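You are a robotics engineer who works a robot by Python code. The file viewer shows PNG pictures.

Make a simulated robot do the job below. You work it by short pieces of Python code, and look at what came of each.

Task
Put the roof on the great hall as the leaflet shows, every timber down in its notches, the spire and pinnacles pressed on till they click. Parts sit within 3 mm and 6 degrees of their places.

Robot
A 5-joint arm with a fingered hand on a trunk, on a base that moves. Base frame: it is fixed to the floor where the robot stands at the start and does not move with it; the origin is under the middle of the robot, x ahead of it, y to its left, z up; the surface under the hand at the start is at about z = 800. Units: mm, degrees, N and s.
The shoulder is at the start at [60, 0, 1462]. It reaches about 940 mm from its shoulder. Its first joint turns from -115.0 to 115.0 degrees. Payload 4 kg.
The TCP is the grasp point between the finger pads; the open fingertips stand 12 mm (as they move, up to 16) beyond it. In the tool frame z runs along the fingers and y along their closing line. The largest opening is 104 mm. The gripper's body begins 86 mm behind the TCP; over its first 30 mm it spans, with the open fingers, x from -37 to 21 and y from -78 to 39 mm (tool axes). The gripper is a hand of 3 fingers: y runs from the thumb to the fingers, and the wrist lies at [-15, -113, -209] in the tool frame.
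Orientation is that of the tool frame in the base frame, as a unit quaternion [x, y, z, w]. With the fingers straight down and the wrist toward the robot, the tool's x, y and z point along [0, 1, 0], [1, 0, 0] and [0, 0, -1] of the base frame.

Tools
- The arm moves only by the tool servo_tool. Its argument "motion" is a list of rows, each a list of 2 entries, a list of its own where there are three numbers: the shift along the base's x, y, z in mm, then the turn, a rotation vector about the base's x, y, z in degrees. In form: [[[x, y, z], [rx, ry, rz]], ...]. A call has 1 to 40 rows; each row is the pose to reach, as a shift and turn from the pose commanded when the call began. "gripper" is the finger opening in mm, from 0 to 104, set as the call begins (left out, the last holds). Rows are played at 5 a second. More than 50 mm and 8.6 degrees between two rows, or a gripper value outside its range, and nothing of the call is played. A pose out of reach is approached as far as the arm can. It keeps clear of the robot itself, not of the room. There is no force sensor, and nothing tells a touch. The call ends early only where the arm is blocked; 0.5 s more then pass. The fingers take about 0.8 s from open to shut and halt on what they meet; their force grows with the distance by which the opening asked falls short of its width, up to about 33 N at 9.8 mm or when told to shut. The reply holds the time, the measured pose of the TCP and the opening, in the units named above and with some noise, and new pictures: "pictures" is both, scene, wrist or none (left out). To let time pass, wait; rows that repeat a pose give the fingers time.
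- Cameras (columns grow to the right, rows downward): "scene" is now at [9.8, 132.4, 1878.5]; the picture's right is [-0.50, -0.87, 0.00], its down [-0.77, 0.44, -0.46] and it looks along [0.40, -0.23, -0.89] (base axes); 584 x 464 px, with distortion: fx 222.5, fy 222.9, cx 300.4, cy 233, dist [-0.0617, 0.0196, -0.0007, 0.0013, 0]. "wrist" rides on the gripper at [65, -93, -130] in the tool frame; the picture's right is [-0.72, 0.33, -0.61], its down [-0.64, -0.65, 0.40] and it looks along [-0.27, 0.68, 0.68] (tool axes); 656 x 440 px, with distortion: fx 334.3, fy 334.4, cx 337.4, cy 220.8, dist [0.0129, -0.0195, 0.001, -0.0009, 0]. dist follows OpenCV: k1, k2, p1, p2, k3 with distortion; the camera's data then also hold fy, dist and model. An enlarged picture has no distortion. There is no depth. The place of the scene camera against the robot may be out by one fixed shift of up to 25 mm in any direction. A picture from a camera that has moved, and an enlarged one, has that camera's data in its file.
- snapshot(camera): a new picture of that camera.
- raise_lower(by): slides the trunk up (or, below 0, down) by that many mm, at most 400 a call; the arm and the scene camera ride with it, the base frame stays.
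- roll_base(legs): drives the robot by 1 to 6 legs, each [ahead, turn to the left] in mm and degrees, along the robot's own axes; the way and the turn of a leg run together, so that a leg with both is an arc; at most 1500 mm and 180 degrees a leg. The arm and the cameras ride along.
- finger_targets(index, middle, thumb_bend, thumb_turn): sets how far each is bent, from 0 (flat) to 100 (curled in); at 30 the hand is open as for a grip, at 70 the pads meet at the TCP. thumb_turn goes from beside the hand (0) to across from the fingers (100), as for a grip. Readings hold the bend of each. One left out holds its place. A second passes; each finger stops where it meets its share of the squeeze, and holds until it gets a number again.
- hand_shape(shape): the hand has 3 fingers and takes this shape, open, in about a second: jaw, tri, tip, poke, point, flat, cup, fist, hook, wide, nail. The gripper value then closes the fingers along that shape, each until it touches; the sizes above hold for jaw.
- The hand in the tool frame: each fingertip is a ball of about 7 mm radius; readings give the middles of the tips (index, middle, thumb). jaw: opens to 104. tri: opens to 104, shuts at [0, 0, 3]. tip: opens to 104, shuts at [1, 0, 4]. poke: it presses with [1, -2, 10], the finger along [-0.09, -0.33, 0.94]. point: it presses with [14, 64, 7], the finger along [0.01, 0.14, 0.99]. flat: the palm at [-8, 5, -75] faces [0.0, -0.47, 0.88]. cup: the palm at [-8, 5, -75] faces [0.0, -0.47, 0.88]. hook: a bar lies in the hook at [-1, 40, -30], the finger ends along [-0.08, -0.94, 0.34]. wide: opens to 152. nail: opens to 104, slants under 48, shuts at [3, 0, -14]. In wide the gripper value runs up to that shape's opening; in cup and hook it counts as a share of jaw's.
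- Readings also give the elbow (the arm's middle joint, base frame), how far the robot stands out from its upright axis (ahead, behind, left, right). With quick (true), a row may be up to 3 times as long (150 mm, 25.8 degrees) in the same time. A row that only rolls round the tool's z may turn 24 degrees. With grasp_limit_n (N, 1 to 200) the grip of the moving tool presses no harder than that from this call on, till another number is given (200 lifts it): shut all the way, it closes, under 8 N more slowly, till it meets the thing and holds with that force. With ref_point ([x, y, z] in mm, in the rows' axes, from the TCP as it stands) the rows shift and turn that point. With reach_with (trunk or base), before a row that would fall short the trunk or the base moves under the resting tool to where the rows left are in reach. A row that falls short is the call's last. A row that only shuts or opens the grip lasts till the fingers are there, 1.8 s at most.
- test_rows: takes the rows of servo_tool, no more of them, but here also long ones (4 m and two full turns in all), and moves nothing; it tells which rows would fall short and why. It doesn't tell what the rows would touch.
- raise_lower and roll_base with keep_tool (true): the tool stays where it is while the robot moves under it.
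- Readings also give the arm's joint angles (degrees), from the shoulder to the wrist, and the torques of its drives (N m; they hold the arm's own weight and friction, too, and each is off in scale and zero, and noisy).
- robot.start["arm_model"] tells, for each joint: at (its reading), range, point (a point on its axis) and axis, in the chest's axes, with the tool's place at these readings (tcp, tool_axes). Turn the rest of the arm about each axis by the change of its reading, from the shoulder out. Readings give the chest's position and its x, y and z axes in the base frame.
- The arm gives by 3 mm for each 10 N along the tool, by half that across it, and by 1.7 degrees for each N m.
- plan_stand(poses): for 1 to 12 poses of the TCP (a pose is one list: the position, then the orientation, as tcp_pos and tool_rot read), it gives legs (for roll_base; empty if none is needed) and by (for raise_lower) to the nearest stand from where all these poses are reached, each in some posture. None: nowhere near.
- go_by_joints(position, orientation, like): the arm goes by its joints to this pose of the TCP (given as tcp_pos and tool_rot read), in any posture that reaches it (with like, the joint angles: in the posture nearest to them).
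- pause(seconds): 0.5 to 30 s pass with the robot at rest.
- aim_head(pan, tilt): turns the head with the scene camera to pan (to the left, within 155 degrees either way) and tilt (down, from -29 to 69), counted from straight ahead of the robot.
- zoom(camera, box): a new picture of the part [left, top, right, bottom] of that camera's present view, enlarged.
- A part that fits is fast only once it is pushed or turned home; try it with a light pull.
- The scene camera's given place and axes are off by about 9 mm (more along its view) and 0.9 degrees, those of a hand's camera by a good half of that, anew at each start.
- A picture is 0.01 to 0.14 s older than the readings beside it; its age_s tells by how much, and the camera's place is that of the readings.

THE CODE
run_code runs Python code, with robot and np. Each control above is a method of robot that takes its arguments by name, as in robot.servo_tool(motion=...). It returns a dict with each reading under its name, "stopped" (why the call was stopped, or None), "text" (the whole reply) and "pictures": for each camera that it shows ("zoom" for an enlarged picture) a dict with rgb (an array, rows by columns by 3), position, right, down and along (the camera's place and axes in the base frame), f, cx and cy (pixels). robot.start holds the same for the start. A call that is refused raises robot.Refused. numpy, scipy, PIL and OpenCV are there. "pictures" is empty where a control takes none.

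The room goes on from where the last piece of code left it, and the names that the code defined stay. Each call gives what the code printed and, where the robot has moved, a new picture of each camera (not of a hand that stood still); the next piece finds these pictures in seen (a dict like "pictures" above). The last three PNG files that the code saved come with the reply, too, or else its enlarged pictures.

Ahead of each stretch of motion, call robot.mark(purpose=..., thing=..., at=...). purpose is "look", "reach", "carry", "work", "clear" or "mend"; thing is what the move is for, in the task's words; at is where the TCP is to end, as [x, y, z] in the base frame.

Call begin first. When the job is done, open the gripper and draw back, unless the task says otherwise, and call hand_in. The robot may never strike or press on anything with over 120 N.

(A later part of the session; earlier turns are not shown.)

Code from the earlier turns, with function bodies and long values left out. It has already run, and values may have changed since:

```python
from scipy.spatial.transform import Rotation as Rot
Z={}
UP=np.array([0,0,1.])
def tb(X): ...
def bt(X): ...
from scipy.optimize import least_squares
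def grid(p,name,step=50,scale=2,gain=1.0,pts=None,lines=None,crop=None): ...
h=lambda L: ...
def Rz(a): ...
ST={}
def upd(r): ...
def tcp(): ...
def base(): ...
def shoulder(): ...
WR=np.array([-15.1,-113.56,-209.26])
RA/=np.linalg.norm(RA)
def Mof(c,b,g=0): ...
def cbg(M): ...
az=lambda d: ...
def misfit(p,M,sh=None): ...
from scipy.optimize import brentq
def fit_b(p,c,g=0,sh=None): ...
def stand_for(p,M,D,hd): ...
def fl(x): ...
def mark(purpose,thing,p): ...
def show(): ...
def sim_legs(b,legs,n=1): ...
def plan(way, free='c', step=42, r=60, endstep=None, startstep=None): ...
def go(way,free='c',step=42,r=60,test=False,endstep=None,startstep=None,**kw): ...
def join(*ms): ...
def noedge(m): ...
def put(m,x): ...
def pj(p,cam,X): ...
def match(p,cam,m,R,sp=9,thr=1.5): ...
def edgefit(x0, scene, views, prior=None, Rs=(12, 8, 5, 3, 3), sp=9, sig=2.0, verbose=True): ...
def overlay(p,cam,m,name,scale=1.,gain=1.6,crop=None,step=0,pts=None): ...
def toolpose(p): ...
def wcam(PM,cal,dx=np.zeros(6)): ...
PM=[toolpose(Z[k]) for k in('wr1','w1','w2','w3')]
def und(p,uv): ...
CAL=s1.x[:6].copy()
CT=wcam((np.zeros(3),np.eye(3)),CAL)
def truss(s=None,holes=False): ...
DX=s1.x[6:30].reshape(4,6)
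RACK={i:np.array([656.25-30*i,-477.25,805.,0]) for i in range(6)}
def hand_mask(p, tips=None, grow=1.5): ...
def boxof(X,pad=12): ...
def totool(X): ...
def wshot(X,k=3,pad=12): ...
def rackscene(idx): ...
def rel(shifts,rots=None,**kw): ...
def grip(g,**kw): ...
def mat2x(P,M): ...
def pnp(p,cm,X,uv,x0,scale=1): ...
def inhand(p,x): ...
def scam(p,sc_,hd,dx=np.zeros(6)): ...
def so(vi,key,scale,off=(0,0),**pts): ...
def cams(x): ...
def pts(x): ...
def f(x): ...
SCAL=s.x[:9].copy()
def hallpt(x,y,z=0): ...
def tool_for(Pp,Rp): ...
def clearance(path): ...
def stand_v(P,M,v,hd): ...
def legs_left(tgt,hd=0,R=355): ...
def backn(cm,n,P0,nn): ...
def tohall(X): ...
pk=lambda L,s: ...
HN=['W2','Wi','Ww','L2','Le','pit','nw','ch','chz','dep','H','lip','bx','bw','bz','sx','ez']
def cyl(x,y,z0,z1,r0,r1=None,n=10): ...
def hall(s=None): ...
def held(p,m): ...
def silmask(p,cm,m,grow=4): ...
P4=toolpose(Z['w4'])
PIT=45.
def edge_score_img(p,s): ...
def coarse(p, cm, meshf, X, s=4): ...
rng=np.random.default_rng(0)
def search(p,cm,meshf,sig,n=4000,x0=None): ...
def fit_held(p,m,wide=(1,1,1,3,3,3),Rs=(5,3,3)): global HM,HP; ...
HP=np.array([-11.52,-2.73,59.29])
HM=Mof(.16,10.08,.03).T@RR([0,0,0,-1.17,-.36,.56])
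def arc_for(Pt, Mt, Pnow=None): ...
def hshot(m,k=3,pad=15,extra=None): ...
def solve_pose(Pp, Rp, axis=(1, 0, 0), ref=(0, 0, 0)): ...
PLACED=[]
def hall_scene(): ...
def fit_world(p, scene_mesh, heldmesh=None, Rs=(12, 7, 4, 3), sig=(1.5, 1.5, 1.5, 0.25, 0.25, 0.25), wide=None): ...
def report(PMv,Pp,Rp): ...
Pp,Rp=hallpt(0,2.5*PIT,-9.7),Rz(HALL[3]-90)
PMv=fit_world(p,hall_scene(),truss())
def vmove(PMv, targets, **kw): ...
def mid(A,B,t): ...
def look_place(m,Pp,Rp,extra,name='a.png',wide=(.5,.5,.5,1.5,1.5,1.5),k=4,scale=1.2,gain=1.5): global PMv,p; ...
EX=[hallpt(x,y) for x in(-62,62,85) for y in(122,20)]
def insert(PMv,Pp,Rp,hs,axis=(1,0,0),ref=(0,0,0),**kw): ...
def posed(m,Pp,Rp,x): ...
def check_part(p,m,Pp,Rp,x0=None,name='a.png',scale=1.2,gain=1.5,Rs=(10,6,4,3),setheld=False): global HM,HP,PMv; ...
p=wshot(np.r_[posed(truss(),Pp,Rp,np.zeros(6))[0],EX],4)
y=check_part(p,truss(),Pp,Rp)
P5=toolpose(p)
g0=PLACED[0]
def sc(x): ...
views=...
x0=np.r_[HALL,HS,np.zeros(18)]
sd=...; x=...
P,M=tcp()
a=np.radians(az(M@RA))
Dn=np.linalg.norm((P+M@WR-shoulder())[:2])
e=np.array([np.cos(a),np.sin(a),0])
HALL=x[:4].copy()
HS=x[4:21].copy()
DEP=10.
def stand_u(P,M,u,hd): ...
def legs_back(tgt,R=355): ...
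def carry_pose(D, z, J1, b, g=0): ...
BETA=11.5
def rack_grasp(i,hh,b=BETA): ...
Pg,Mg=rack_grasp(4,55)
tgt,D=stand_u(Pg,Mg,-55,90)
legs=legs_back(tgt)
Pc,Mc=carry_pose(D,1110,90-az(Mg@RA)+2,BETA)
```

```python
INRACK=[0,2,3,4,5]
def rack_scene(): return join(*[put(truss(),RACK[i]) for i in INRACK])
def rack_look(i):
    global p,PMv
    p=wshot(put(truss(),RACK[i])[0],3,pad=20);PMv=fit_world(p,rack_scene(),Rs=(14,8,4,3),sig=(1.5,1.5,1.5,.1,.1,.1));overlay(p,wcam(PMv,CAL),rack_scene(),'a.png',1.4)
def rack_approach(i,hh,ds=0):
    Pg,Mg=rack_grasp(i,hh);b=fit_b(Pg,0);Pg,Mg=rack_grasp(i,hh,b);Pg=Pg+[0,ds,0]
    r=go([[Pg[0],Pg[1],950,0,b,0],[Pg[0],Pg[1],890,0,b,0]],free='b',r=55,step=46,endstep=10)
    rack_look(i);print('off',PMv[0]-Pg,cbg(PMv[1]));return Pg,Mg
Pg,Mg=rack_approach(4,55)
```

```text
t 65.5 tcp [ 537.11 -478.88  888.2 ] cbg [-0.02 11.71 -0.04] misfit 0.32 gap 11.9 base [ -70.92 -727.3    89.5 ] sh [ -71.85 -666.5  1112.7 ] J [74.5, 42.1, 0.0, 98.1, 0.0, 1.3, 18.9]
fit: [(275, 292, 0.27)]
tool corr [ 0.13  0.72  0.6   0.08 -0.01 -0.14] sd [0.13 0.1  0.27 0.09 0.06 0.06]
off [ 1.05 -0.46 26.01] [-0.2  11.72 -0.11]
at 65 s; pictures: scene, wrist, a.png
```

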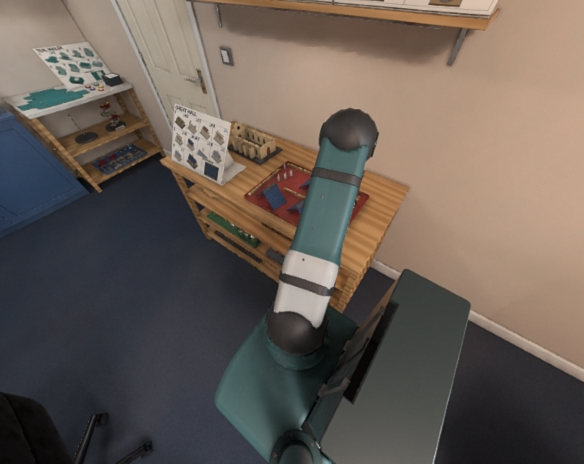

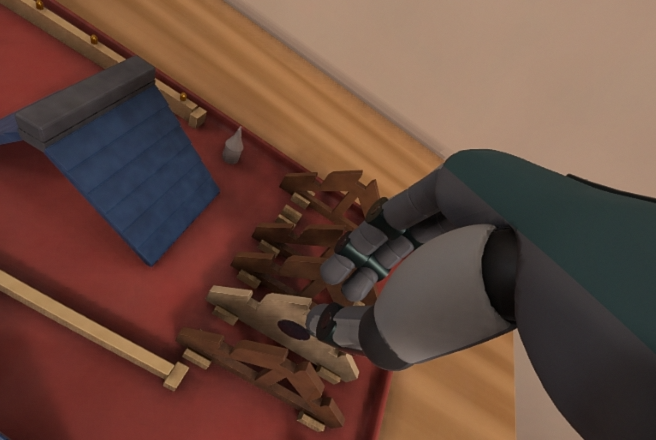

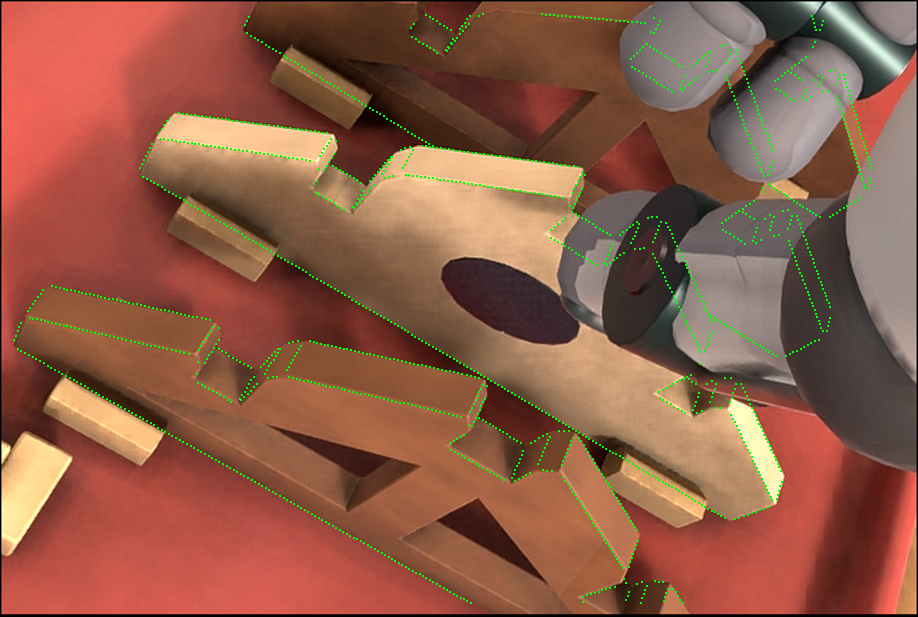

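```python
def rack_take(i,Pg,thing,lim=5):
    global HP,HM,p
    d=Pg-PMv[0];r=rel([[d[0],d[1],d[2]*.35],[d[0],d[1],d[2]*.75],d])
    r=grip(0,grasp_limit_n=lim)
    HM=PMv[1].T;HP=HM@(RACK[i][:3]-Pg)+[0,-1.5,0];INRACK.remove(i)
    mark('carry',thing,Pg+[0,0,40])
    r=rel([[0,0,6],[0,0,20],[0,0,40]])
    p=hshot(truss(),3,pad=25);fit_held(p,truss());overlay(p,CT,(truss()[0]@HM.T+HP,*truss()[1:]),'a.png',1.4)
    print('part now',mat2x(toolpose(p)[0]+toolpose(p)[1]@HP,toolpose(p)[1]@HM))
rack_take(4,Pg+[.5,.7,0],'second gable')
```

```text
t 66.4 tcp [ 534.57 -477.2   862.9 ] cbg [-0.1  11.78 -0.14] misfit 0.13 gap 11.9 base [ -70.92 -727.3    89.5 ] sh [ -71.66 -666.45 1112.7 ] J [74.4, 45.1, 0.0, 97.9, 0.0, -1.4, 19.0]
t 67.7 tcp [ 534.7  -477.68  863.3 ] cbg [-0.1  11.78 -0.14] misfit 0.19 gap 0.0 base [ -70.92 -727.3    89.5 ] sh [ -71.85 -666.5  1112.7 ] J [74.4, 45.0, 0.0, 97.9, 0.0, -1.4, 19.0]
[[5.9, 7.9, 3.8], [-11.0, 9.3, 4.5], [0.2, -8.4, 2.9]] [69.0, 69.0, 70.0, 100.0]
t 68.7 tcp [ 536.39 -476.28  903.  ] cbg [-0.12 11.81  0.02] misfit 0.03 gap 0.0 base [ -70.92 -727.3    89.5 ] sh [ -71.56 -666.42 1112.69] J [74.4, 40.4, 0.0, 98.2, 0.0, 2.9, 19.0]
fit: [(139, 142, 0.1)]
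in hand: change [-0.2   0.85 -1.25 -0.72 -1.    0.01] sd [0.86 0.29 1.44 0.54 0.29 0.25] HP [-12.36  -1.13  57.77] tips [[9.6, 5.6, 56.2], [9.8, -9.7, 52.9], [-4.4, 0.1, 56.1]]
part now [ 534.88 -476.62  843.72    0.1    -0.72   -1.04]
at 69 s; pictures: scene, wrist, a.png
```

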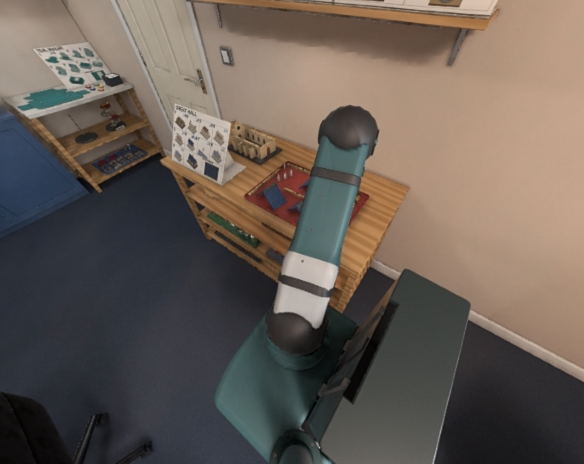

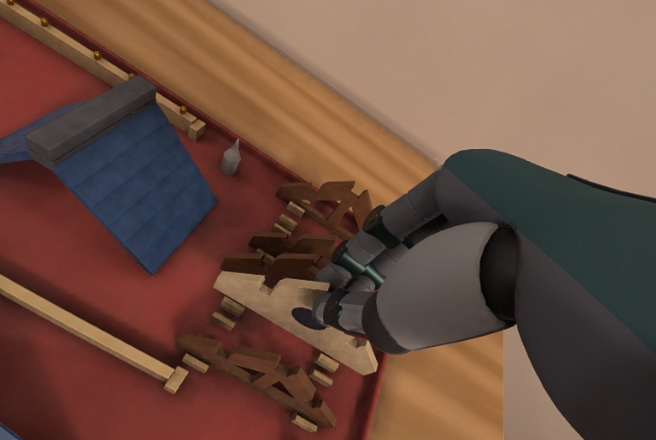

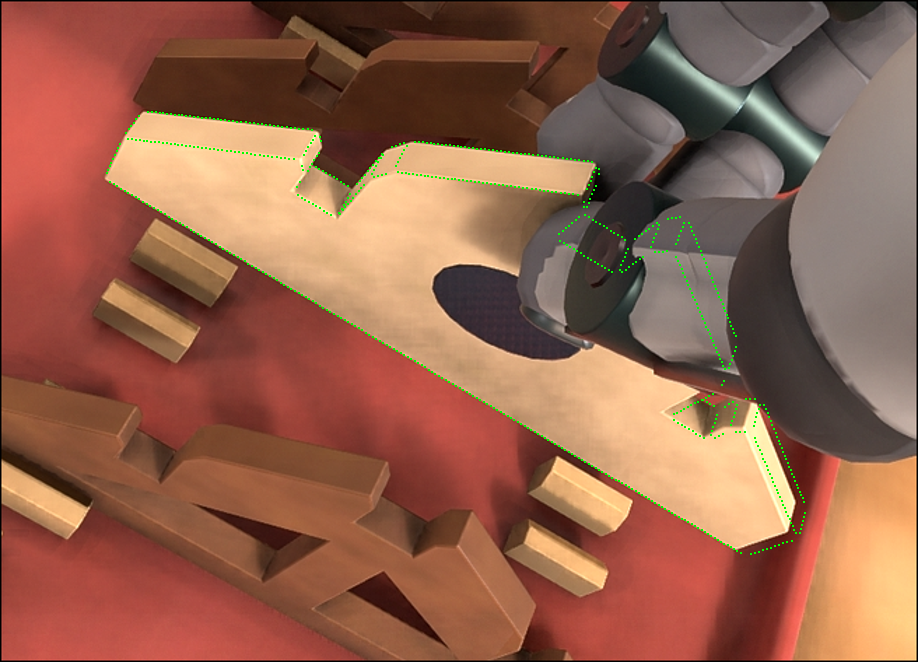

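```python
def quality(p,cm,m):
    e,Tt,uv,n,w,N=match(p,cm,m,3,5);r=np.abs(((pj(p,cm,m[0][e[:,0]]*(1-Tt)+m[0][e[:,1]]*Tt)-uv)*n).sum(1))
    return float((w*np.exp(-.5*r**2)).sum()/N)
def fit_held(p,m,wide=(1,1,1.5,2.5,2.5,2.5),env=None,tries=6):
    global HP,HM
    c=-HP@HM+np.array([0,0,3.])@HM
    def sc(x):
        mm=((m[0]-c)@Rot.from_rotvec(np.radians(x[3:])).as_matrix().T+c+x[:3])@HM.T+HP,m[1],m[2]
        return mm if env is None else join(mm,env)
    starts=[(np.zeros(6),(16,10,6,4,3)),(np.zeros(6),(6,4,3))]
    if wide: starts+=[(search(p,CT,sc,wide,2500)[0],(12,8,5,3))]
    best=None
    for k in range(len(starts)+tries):
        x0,Rs=starts[k] if k<len(starts) else (best[1]+rng.normal(size=6)*[.4,.4,1,.7,.7,.7],(14,9,5,3,3))
        x,sd=edgefit(x0,sc,[(p,lambda x:CT)],prior=lambda x:x/[3,3,3,10,10,10],Rs=Rs,verbose=False,sp=7);q=quality(p,CT,sc(x))
        if best is None or q>best[0]: best=(q,x,sd)
        if k>=len(starts)-1 and best[0]>.8: break
    q,x,sd=best;R=Rot.from_rotvec(np.radians(x[3:])).as_matrix();HP=HP+HM@(c+x[:3]-R@c);HM=HM@R
    print('in hand: q %.2f change'%q,x,'sd',sd,'HP',HP,'tips',((np.array(p['st']['fingertips'])-HP)@HM).round(1).tolist());return q
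fit_held(p,truss());overlay(p,CT,(truss()[0]@HM.T+HP,*truss()[1:]),'a.png',1.4)
print('part now',mat2x(toolpose(p)[0]+toolpose(p)[1]@HP,toolpose(p)[1]@HM))
def notch(k): return hallpt(0,(2.5-k)*PIT,-DEP),Rz(HALL[3]-90)
Pp,Rp=notch(5);Pt,Mt_=tool_for(Pp,Rp);print(Pt,cbg(Mt_))
for hd,v in((-20,880),(-30,885),(-40,888)):
    tgt,D=stand_v(Pt,Mt_,v,hd);legs=legs_left(tgt,hd,R=362);print(hd,tgt,D,legs,clearance(sim_legs(base(),legs,20)))
```

```text
in hand: q 0.83 change [ 1.48 -0.37 -2.62  0.73  0.43  0.29] sd [0.51 0.18 0.9  0.32 0.19 0.16] HP [-12.59  -0.03  60.37] tips [[8.2, 6.0, 58.8], [8.3, -9.4, 55.7], [-5.9, 0.6, 58.7]]
part now [ 535.98 -476.32  841.13    0.39    0.01   -0.61]
[669.62  73.63 935.47] [-93.06  11.71  -0.67]
-20 [416.3 880. ] 687.3946743712904 [[1268.639, -0.0], [565.469, -89.5], [116.506, -20.0]] 18.99991973321312
-30 [421.69 885.  ] 682.8117462756242 [[1285.504, 0.0], [565.469, -89.5], [125.034, -30.0]] 23.999997760905444
-40 [428.89 888.  ] 677.1150450184257 [[1302.538, -0.0], [565.469, -89.5], [137.344, -40.0]] 26.999866494889602
at 69 s; pictures: a.png
```

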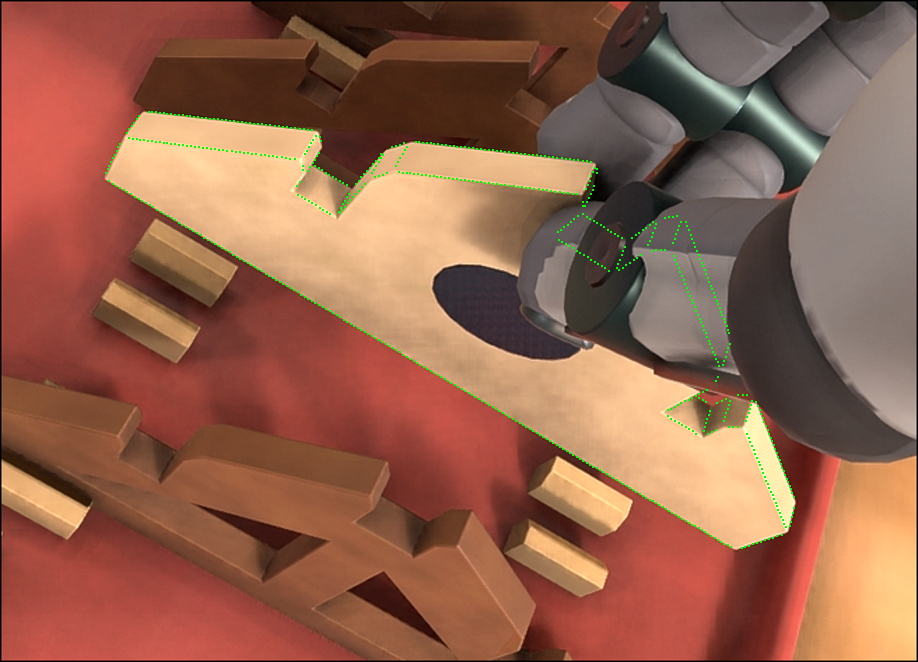

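```python
def carry_up(D,z,J1,first=950):
    P,M=tcp();c,b,g=cbg(M);Pc,Mc=carry_pose(D,z,J1,b,g)
    return go([[P[0],P[1],max(first,P[2]+20),c,b,g],[*Pc,*cbg(Mc)]],free='c',r=45,step=48)
def last_leg(Pt,Mt,vwant,hdwant=None):
    # one leg that brings the shoulder into the arm plane of the wanted pose
    b=base()
    def f(x):
        e=sim_legs(b,[x])[-1];sh=np.r_[e[:2],0]+Rz(e[2])@[60,0,0]
        return np.r_[misfit(Pt,Mt,sh)*100,e[1]-vwant if hdwant is None else (e[2]-hdwant)*3]
    leg=fl(least_squares(f,[100,-20 if hdwant is None else 0]).x);e=sim_legs(b,[leg])[-1];sh=np.r_[e[:2],shoulder()[2]]+Rz(e[2])@[60,0,0]
    print('leg',leg,'ends',e,'D',np.linalg.norm(Pt+Mt@WR-sh),'clear',clearance(sim_legs(b,[leg],20)));return leg
tgt,D=stand_v(Pt,Mt_,885,-32);legs=legs_left(tgt,-32,R=360);print(legs,sim_legs(base(),legs))
mark('carry','second gable',Pt)
r=carry_up(490,1155,65)
p=hshot(truss(),3,pad=25);q=fit_held(p,truss(),wide=None)
if q>.6 and HP[2]<61.8:
    r=upd(robot.roll_base(legs=legs[:2]));show()
    p=hshot(truss(),3,pad=25);q=fit_held(p,truss());overlay(p,CT,(truss()[0]@HM.T+HP,*truss()[1:]),'a.png',1.4)
    Pt,Mt_=tool_for(Pp,Rp);print(Pt,cbg(Mt_));leg=last_leg(Pt,Mt_,885)
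```

```text
[[1290.712, -0.0], [562.345, -89.5], [129.447, -32.0]] [[ -70.92 -727.3    89.5 ]
 [ -59.65  563.36   89.5 ]
 [ 300.33  920.22    0.  ]
 [ 423.16  885.    -32.  ]]
t 70.6 tcp [ 474.62 -389.01 1155.9 ] cbg [ 9.21 11.87  0.16] misfit -0.10 gap 0.0 base [ -70.92 -727.3    89.5 ] sh [ -71.75 -666.47 1112.7 ] J [64.9, 17.4, 0.0, 89.6, 0.0, 34.3, 19.3]
in hand: q 0.84 change [ 0.15 -0.03 -0.28  0.14 -0.21  0.22] sd [0.5  0.2  0.86 0.3  0.18 0.15] HP [-12.53   0.34  60.67] tips [[8.0, 6.0, 59.1], [8.1, -9.4, 56.0], [-6.0, 0.6, 59.0]]
t 81.4 tcp [ 639.47  381.26 1155.6 ] cbg [-79.7   11.95   0.15] misfit 0.02 gap 0.0 base [287.41 922.56   0.4 ] sh [ 351.25  922.67 1111.6 ] J [64.9, 17.4, 0.0, 89.7, 0.0, 34.2, 19.3]
in hand: q 0.81 change [-1.9   0.54 -2.83 -1.33 -4.24 -1.18] sd [1.06 0.41 1.87 0.61 0.29 0.26] HP [-13.88   2.83  63.09] tips [[8.8, 4.6, 60.6], [9.4, -10.0, 59.2], [-3.9, -0.1, 62.1]]
[668.93  71.44 938.4 ] [-92.03  12.89  -5.13]
leg [95.088, -48.862] ends [371.65 885.   -48.46] D 701.334339712625 clear 23.99997164628644
at 81 s; pictures: scene, wrist, a.png
```

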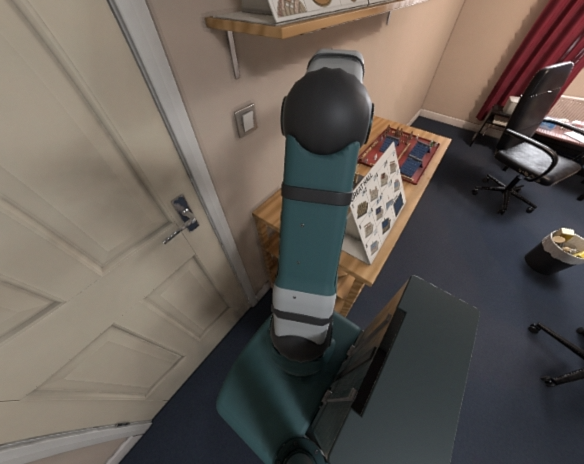

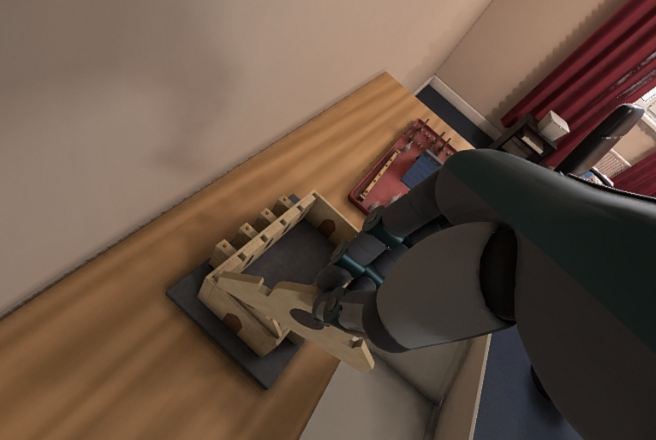

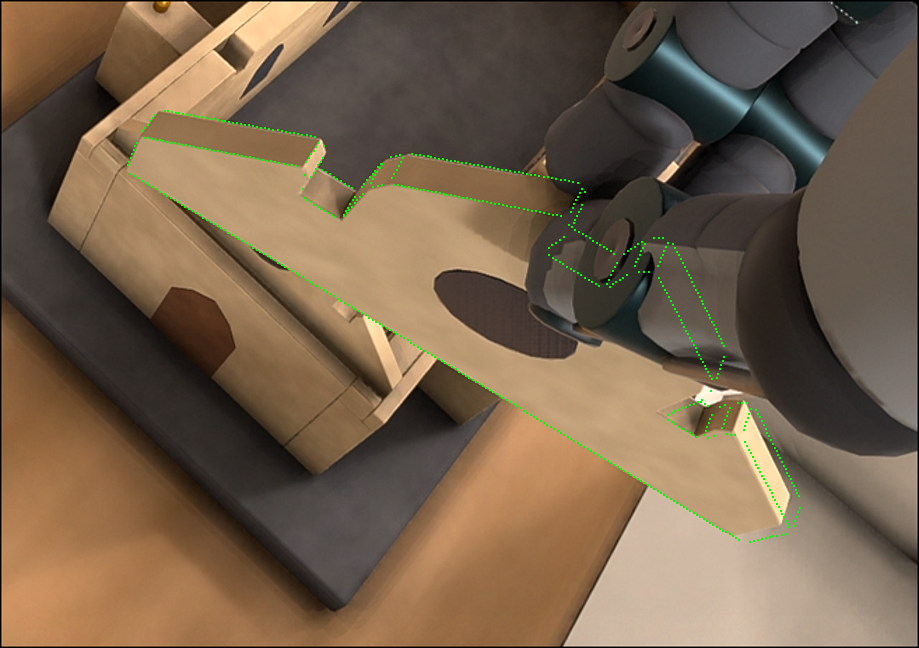

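```python
p=hshot(truss(),5,pad=20);grid(p,'b.png',scale=1.2,gain=1.7)
def outline_w(m,p,cm): return m
HP0,HM0=HP.copy(),HM.copy();best=[]
for dz in(-3,-1.5,0,1.5,3,4.5):
    HP=HP0+dz*(HP0-CT[0])/np.linalg.norm(HP0-CT[0]);HM=HM0.copy()
    def sc(x): return (truss()[0]@Rot.from_rotvec(np.radians(x[3:])).as_matrix().T+x[:3])@HM.T+HP,*truss()[1:]
    x,sd=edgefit(np.zeros(6),sc,[(p,lambda x:CT)],prior=lambda x:x/[3,3,3,10,10,10],Rs=(16,10,5,3),verbose=False,sp=7)
    best.append((quality(p,CT,sc(x)),HP+HM@x[:3],HM@Rot.from_rotvec(np.radians(x[3:])).as_matrix()));print(dz,best[-1][:2])
q,HP,HM=max(best,key=lambda b:b[0]);print(((np.array(ST['fingertips'])-HP)@HM),ST['fingertips'],ST['bend'])
overlay(p,CT,(truss()[0]@HM.T+HP,*truss()[1:]),'a.png',1.2)
Pt,Mt_=tool_for(Pp,Rp);print(Pt,cbg(Mt_));leg=last_leg(Pt,Mt_,885)
```

```text
-3 (0.763606951695124, array([-14.11,   3.58,  64.79]))
-1.5 (0.7768826314860651, array([-14.2 ,   4.01,  65.77]))
0 (0.7770879452819971, array([-14.26,   4.24,  66.3 ]))
1.5 (0.7786491531520479, array([-14.29,   4.32,  66.49]))
3 (0.7763437009548586, array([-14.31,   4.37,  66.6 ]))
4.5 (0.7762765456551164, array([-14.32,   4.4 ,  66.67]))
[[ 7.11  5.29 64.1 ]
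 [ 7.65 -9.41 63.  ]
 [-5.6   0.67 65.6 ]] [[4.2, 6.2, 4.5], [-10.4, 6.8, 2.5], [-0.2, -6.6, 3.1]] [70.0, 70.0, 70.0, 100.0]
[669.77  73.14 941.94] [-92.45  11.93  -4.67]
leg [114.494, -39.919] ends [393.13 885.   -39.52] D 698.4003874220825 clear 23.999581444834575
at 81 s; pictures: b.png, a.png
```

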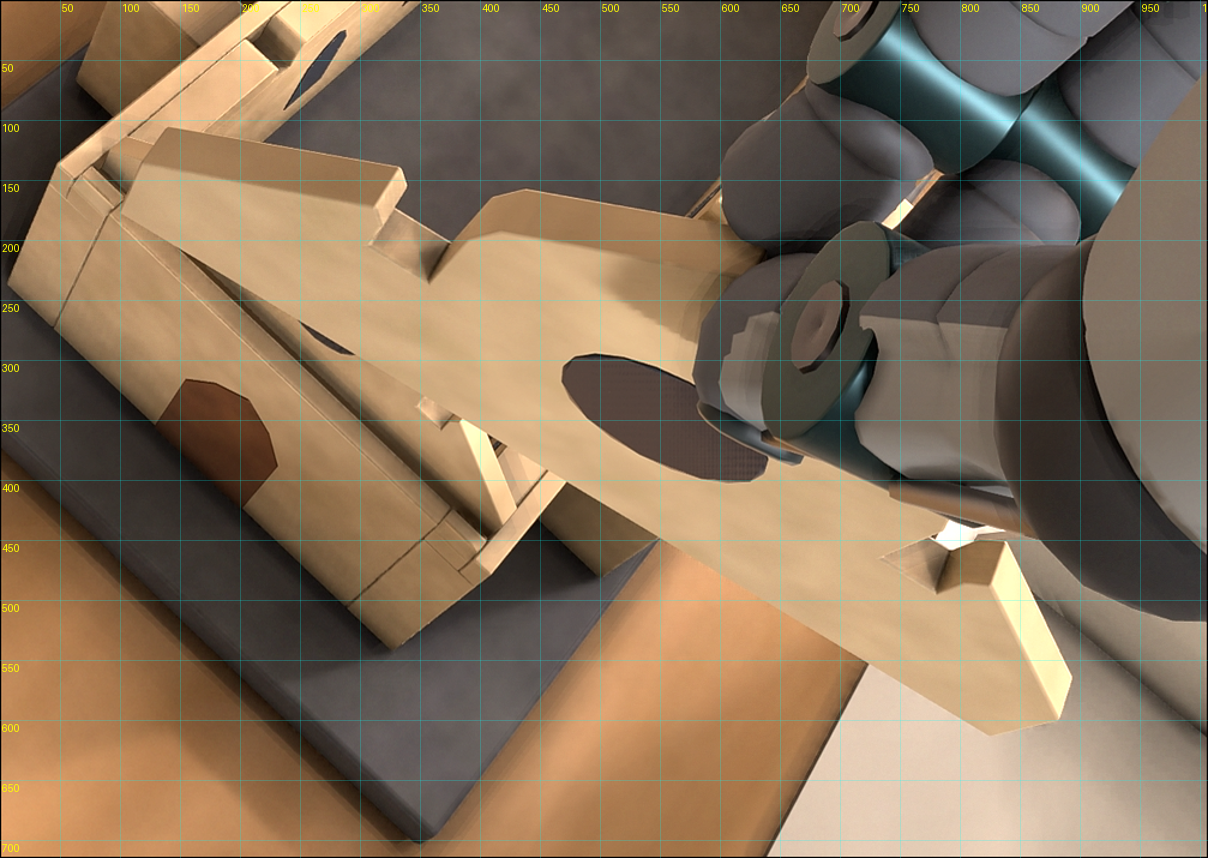

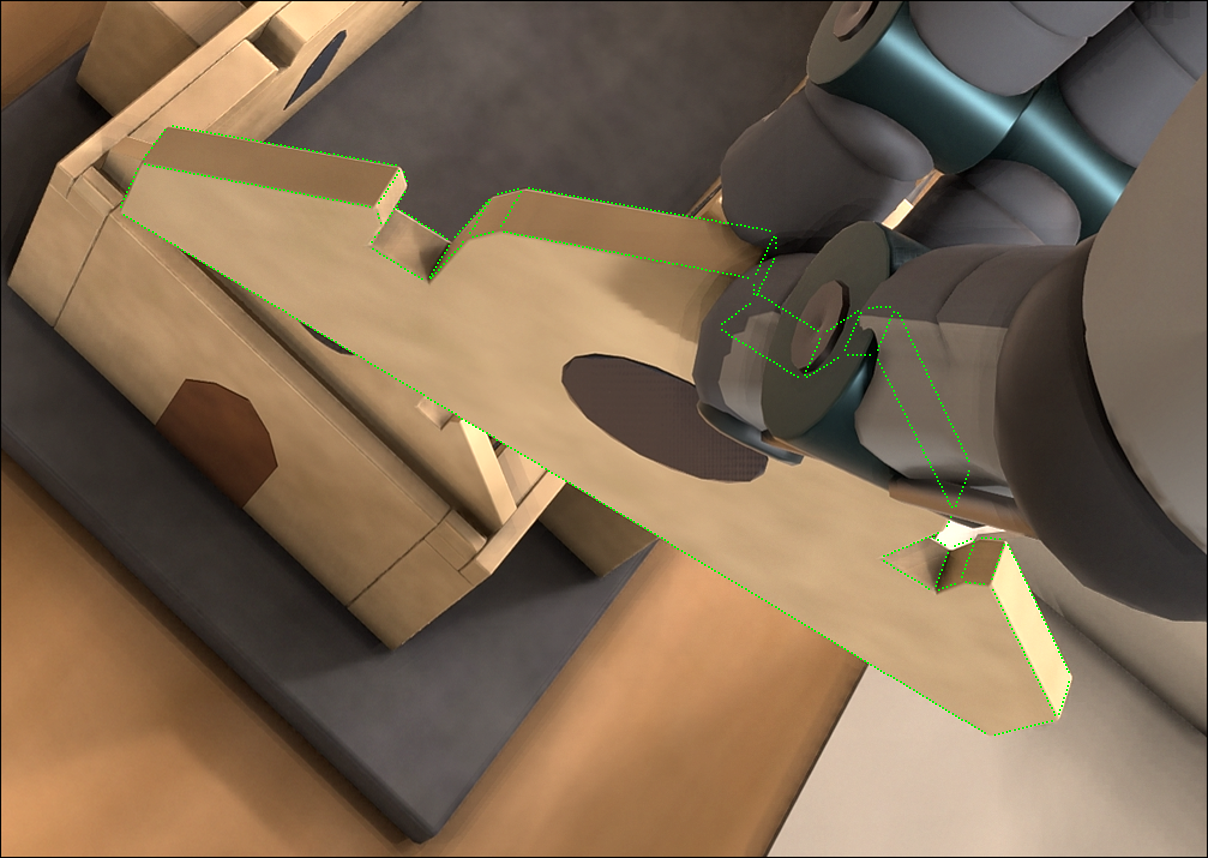

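```python
print('leaflet foot corner',backn(scam(Z['s2h'],SCAL,90.2),und(Z['s2h'],h([[565,693],[430,643]])),[0,0,801],UP))
Pd=np.array([668,400,800.5])
def f(c): return tool_for(Pd,Rz(c))
cc=brentq(lambda c:misfit(*f(c)),-110,-50);Pt,Mt_=f(cc);print(cc,Pt,cbg(Mt_),Pt+Mt_@WR)
mark('mend','second gable',Pt-[0,0,3])
r=go([[*(Pt+[0,0,70]),*cbg(Mt_)],[*(Pt-[0,0,3]),*cbg(Mt_)]],free='c',r=50,step=48,endstep=7)
p=hshot(truss(),4,pad=25);fit_held(p,truss(),wide=(1,1,3,2.5,2.5,2.5));overlay(p,CT,(truss()[0]@HM.T+HP,*truss()[1:]),'a.png',1.2)
print('part now',mat2x(toolpose(p)[0]+toolpose(p)[1]@HP,toolpose(p)[1]@HM))
```

```text
leaflet foot corner [[519.76 100.25 801.  ]
 [508.09 184.73 801.  ]]
-78.5506094362092 [668.48 398.84 868.63] [-78.44  11.93  -4.67] [ 592.23  482.02 1078.82]
t 83.3 tcp [668.39 400.07 867.4 ] cbg [-78.52  11.91  -4.57] misfit -0.26 gap 0.0 base [287.41 922.56   0.4 ] sh [ 350.95  923.01 1112.71] J [61.8, 42.6, 0.0, 100.2, 0.0, 3.0, 21.6]
in hand: q 0.84 change [-0.03  0.07  0.72  0.04 -0.82  0.22] sd [0.77 0.35 1.54 0.49 0.22 0.18] HP [-14.02   5.17  65.74] tips [[7.1, 5.2, 63.3], [7.6, -9.5, 62.2], [-5.6, 0.6, 65.0]]
part now [668.25 399.59 799.66 -78.32   0.05  -0.85]
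at 83 s; pictures: scene, wrist, a.png
```

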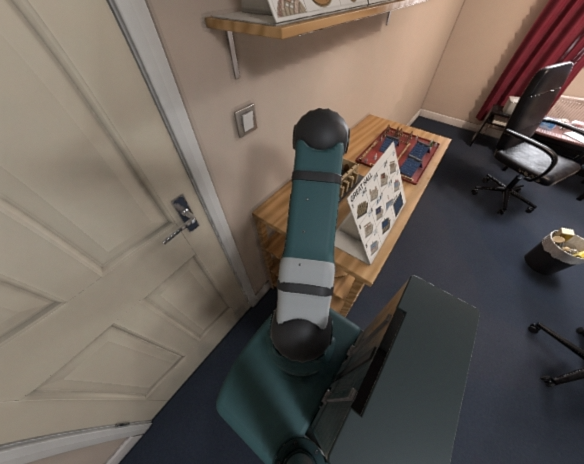

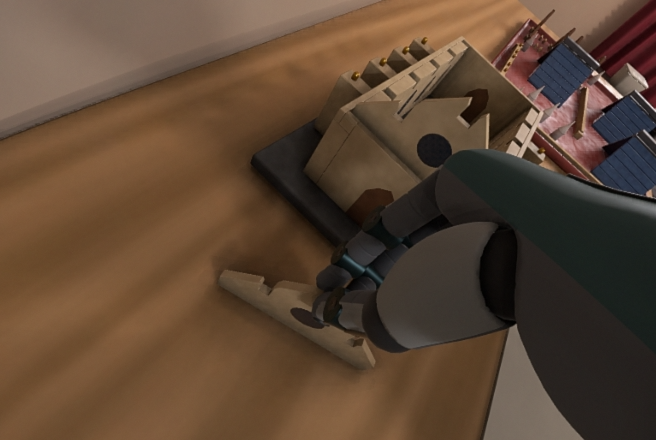

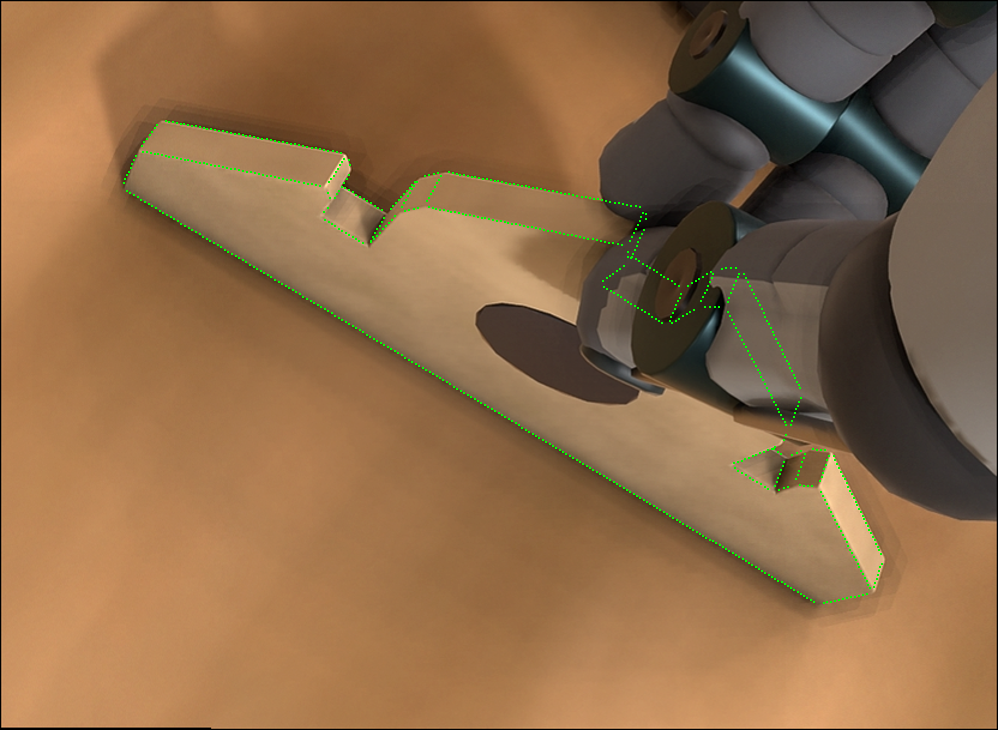

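```python
PMv=toolpose(p);xg=mat2x(PMv[0]+PMv[1]@HP,PMv[1]@HM);Pd=np.r_[xg[:2],800.3];Rd=Rz(xg[3])
def pinch_pose(Pd,c,hh,ds=1.0,dy=.7):
    P0=Pd+[0,0,hh];b=fit_b(P0,c)
    for i in range(3): M=Mof(c,b);P=P0+Rz(c)@[dy,ds,0]-M@[-.4,0,2.8];b=fit_b(P,c)
    return P,Mof(c,b)
Pg,Mg=pinch_pose(Pd,xg[3],47.5);print(Pg,cbg(Mg),PMv[0])
r=vmove(PMv,[PMv,mid(PMv,(Pg,Mg),.1),mid(PMv,(Pg,Mg),.45),mid(PMv,(Pg,Mg),.8),(Pg,Mg)],gripper=10)
r=grip(0,grasp_limit_n=12)
HM=Mg.T@Rd;HP=Mg.T@(Pd-Pg)
p=hshot(truss(),4,pad=25);fit_held(p,truss());overlay(p,CT,(truss()[0]@HM.T+HP,*truss()[1:]),'a.png',1.2)
print('part now',mat2x(toolpose(p)[0]+toolpose(p)[1]@HP,toolpose(p)[1]@HM))
```

```text
[669.12 399.06 850.62] [-78.32  13.38   0.  ] [668.41 399.33 867.08]
t 85.3 tcp [669.62 400.51 847.8 ] cbg [-78.27  13.09  -0.32] misfit -0.40 gap 8.1 base [287.41 922.56   0.4 ] sh [ 351.04  922.3  1112.19] J [61.7, 44.4, 0.0, 103.3, 0.0, -6.5, 21.6]
t 86.5 tcp [669.74 400.45 847.8 ] cbg [-78.27  13.09  -0.32] misfit -0.41 gap 0.0 base [287.41 922.56   0.4 ] sh [ 351.04  922.3  1112.2 ] J [61.7, 44.4, 0.0, 103.3, 0.0, -6.5, 21.6]
[[5.3, 7.1, 3.8], [-10.3, 6.5, 4.5], [0.2, -7.5, 3.0]] [70.0, 70.0, 70.0, 100.0]
in hand: q 0.81 change [ 0.82  0.27  3.11  0.33  3.83 -2.17] sd [0.85 0.17 1.34 0.42 0.32 0.22] HP [-10.99  -3.09  45.75] tips [[6.9, 6.7, 45.1], [7.2, -8.3, 40.9], [-7.4, 1.0, 43.8]]
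part now [668.69 403.48 800.93 -80.4    0.12   4.09]
at 87 s; pictures: scene, wrist, a.png
```

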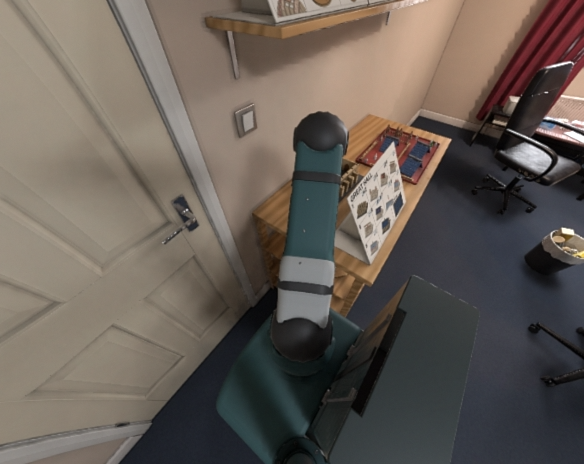

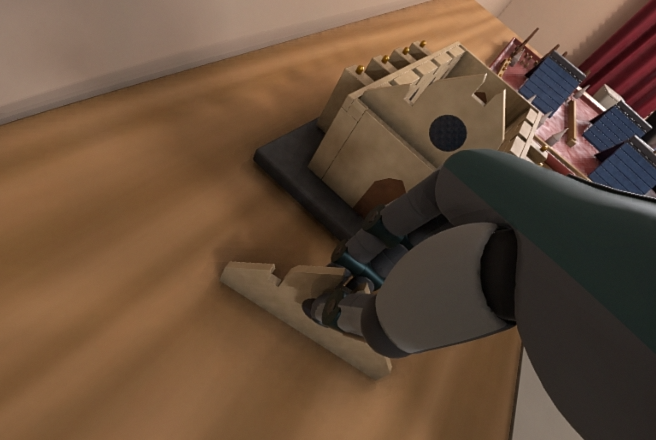

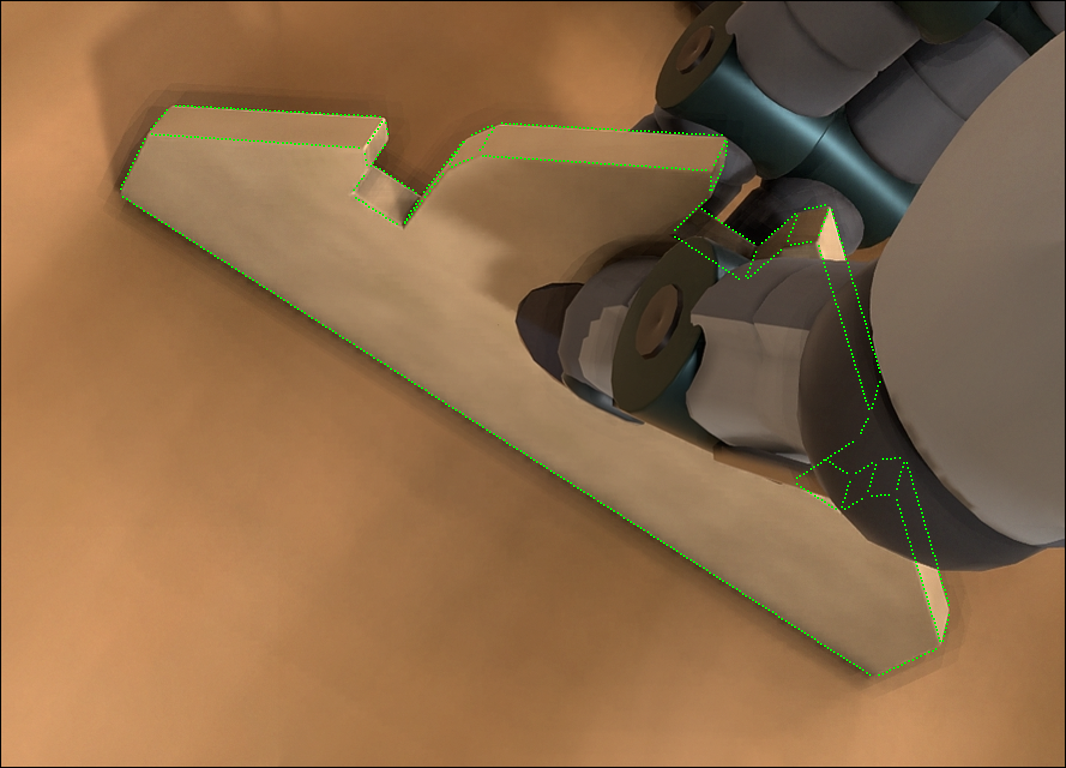

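```python
Pt,Mt_=tool_for(Pp,Rp);print(Pt,cbg(Mt_))
mark('carry','second gable',Pt)
P,M=tcp();c,b,g=cbg(M)
r=go([[P[0],P[1],1000,c,b,g],[P[0]-5,330,1135,c,b,4]],free='c',r=80,step=48);print('elbow',tb(ST['elbow']),'wrist',tcp()[0]+tcp()[1]@WR)
p=hshot(truss(),4,pad=25);fit_held(p,truss());overlay(p,CT,(truss()[0]@HM.T+HP,*truss()[1:]),'a.png',1.2)
Pt,Mt_=tool_for(Pp,Rp);print(Pt,cbg(Mt_));leg=last_leg(Pt,Mt_,888);leg=last_leg(Pt,Mt_,895)
```

```text
[670.03  74.43 920.96] [-90.37  12.97   3.82]
t 88.5 tcp [ 662.9   329.33 1135.5 ] cbg [-80.05  13.2    4.09] misfit -0.04 gap 0.0 base [287.41 922.56   0.4 ] sh [ 351.01  922.4  1112.2 ] J [64.9, 25.8, 0.0, 82.1, 0.0, 29.2, 19.5]
elbow [ 428.91  756.95 1403.3 ] wrist [ 579.33  444.19 1327.17]
in hand: q 0.83 change [ 0.25 -0.14 -0.35 -0.56  0.47 -0.45] sd [0.45 0.08 0.63 0.21 0.18 0.13] HP [-11.62  -3.26  45.95] tips [[6.6, 6.9, 45.6], [7.8, -8.5, 41.0], [-7.6, 1.1, 44.1]]
[670.15  74.7  921.31] [-89.96  13.51   4.32]
leg [99.779, -42.309] ends [378.61 888.   -41.91] D 670.4936060600073 clear 26.999690545051067
leg [90.375, -36.955] ends [371.84 895.   -36.55] D 682.2837535913111 clear 33.99987489265607
at 89 s; pictures: scene, wrist, a.png
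```

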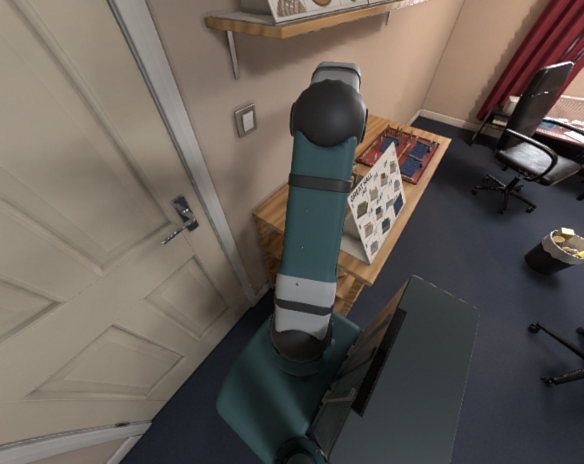

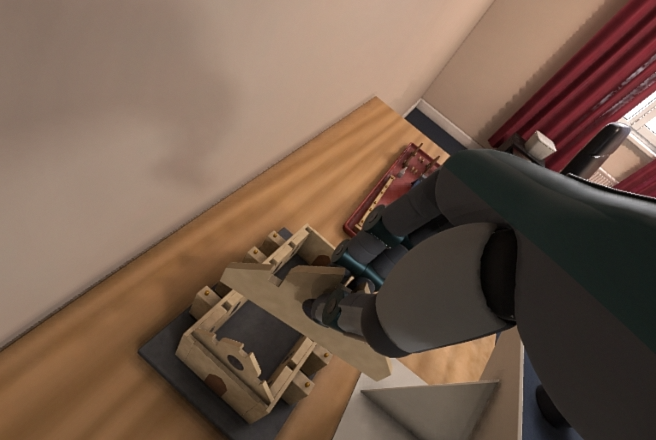

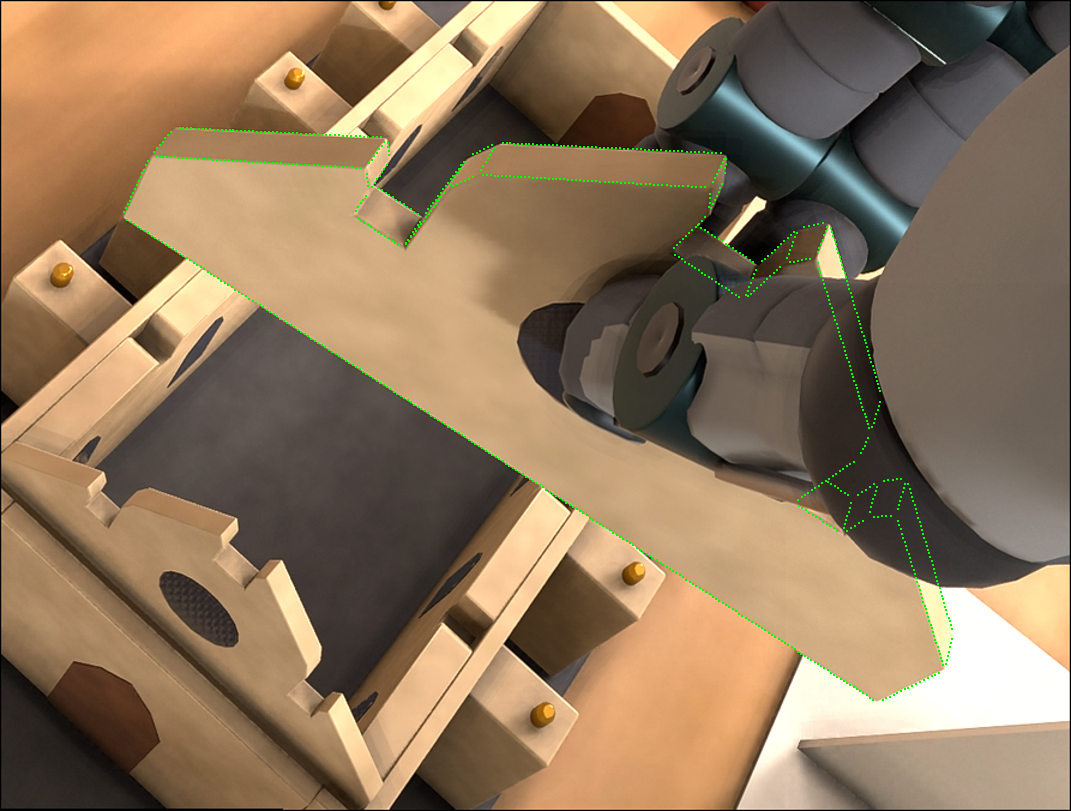

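```python
leg=last_leg(Pt,Mt_,889)
r=upd(robot.roll_base(legs=[leg],keep_tool=True));show();print('misfit at place',misfit(Pt,Mt_),'D',np.linalg.norm(Pt+Mt_@WR-shoulder()))
```

```text
leg [98.442, -41.593] ends [377.67 889.   -41.19] D 672.1167710248703 clear 27.999834663581737
t 90.3 tcp [ 664.69  330.35 1136.7 ] cbg [-80.07  12.87   4.34] misfit 0.13 gap 0.0 base [302.39 921.32  -4.4 ] sh [ 363.36  917.53 1111.8 ] J [60.7, 24.1, 0.0, 84.8, 0.0, 28.1, 19.0]
misfit at place -2.930985098975725 D 754.8057571065899
at 90 s; pictures: scene, wrist
```

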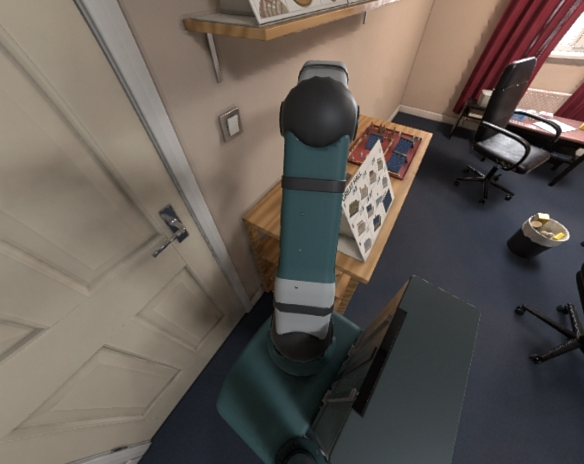

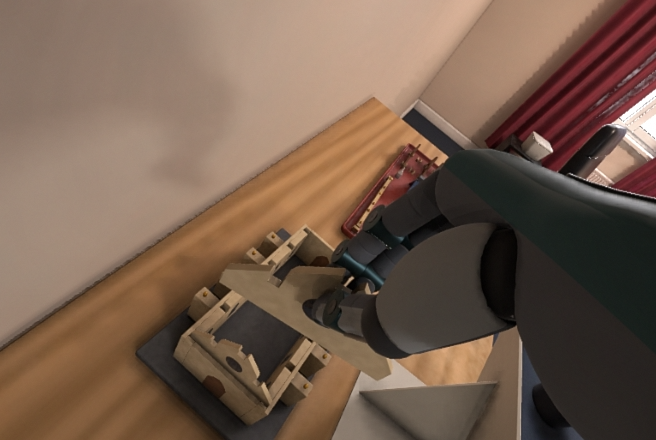

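```python
print(r['text'][:300])
leg=last_leg(Pt,Mt_,889)
r=upd(robot.roll_base(legs=[leg]));show()
p=hshot(truss(),4,pad=25);fit_held(p,truss())
Pt,Mt_,a=solve_pose(Pp+[0,0,15],Rp);print(Pt,cbg(Mt_),'rest',a,'D',np.linalg.norm(Pt+Mt_@WR-shoulder()))
def armpts(P,M):
    w=P+M@WR;s=shoulder();d=np.linalg.norm(w-s);e=(w-s)/d;a=(341.5**2-356.6**2+d*d)/(2*d);up=UP-e*e[2];up/=np.linalg.norm(up)
    return s,s+e*a+up*np.sqrt(max(341.5**2-a*a,0)),w
def segd(A,B,C,D_):
    t=np.linspace(0,1,40)[:,None];X=A+(B-A)*t;Y=C+(D_-C)*t;return np.linalg.norm(X[:,None]-Y[None],axis=2).min()
LT=(np.array([466,520,1067.]),np.array([478,95,1067.]));WS=(np.array([645,586,1440.]),np.array([650,-714,1440.]))
def armclear(P,M):
    s,e,w=armpts(P,M);hb=P+M@[-8,-20,-90]
    return [round(min(segd(s,e,*L)-57,segd(e,w,*L)-52,segd(w,hb,*L)-50,segd(hb,P,*L)-35)) for L in(LT,WS)]
def pathclear(way,free='c',r=60):
    p0,M0=tcp();out=[]
    for row in plan(way,free,30,r): out.append(armclear(p0+tb(row[0]),Rot.from_rotvec(np.radians(tb(row[1]))).as_matrix()@M0))
    return np.min(out,0)
P,M=tcp();way=[[610,235,P[2],*cbg(Mt_)],[Pt[0],Pt[1],1000,*cbg(Mt_)],[*Pt,*cbg(Mt_)]]
print('clear leaflet, wall shelf',pathclear(way));go(way,test=True)
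```

```text
t: 90.3
tcp_pos: [728.8, 140.7, 1136.7]
tool_rot: [0.992, -0.044, 0.11, 0.043]
finger_gap: 0.0
shape: jaw
bend: [70.0, 70.0, 70.0, 100.0]
fingertips: [[5.3, 7.1, 3.8], [-10.8, 7.2, 4.7], [0.2, -7.5, 3.0]]
joint angles: [60.7, 24.1, 0.0, 84.8, 0.0, 28.1, 19.0]
joint torques: [1.22, -13.86, -0.18, -8.
leg [83.894, -37.374] ends [378.2  889.   -41.77] D 671.6429371678304 clear 28.000044768005864
t 92.6 tcp [ 308.78  199.26 1135.1 ] cbg [-117.37   12.92    4.32] misfit -0.10 gap 0.0 base [380.66 889.79 -41.5 ] sh [ 422.28  850.47 1111.79] J [60.7, 24.0, 0.0, 84.8, 0.0, 28.1, 19.0]
in hand: q 0.83 change [ 1.53 -0.3  -1.82  0.73  0.75  1.27] sd [0.9  0.11 1.23 0.39 0.32 0.23] HP [-11.85  -2.41  47.84] tips [[5.2, 7.1, 47.4], [6.1, -8.4, 43.0], [-9.2, 1.6, 45.8]]
[668.76  76.37 938.11] [-91.36  14.92   5.09] rest 2.1583156368205647 D 667.029889916037
clear leaflet, wall shelf [ 33 108]
15 rows every row is in reach
fingertips at the last pose, as now bent (base frame): [[669.0, -113.0, 937.0], [654.0, -109.0, 933.0], [668.0, -97.0, 936.0]]
at 93 s; pictures: scene, wrist, 242_zoom.png, 243_zoom.png, 244_zoom.png
```

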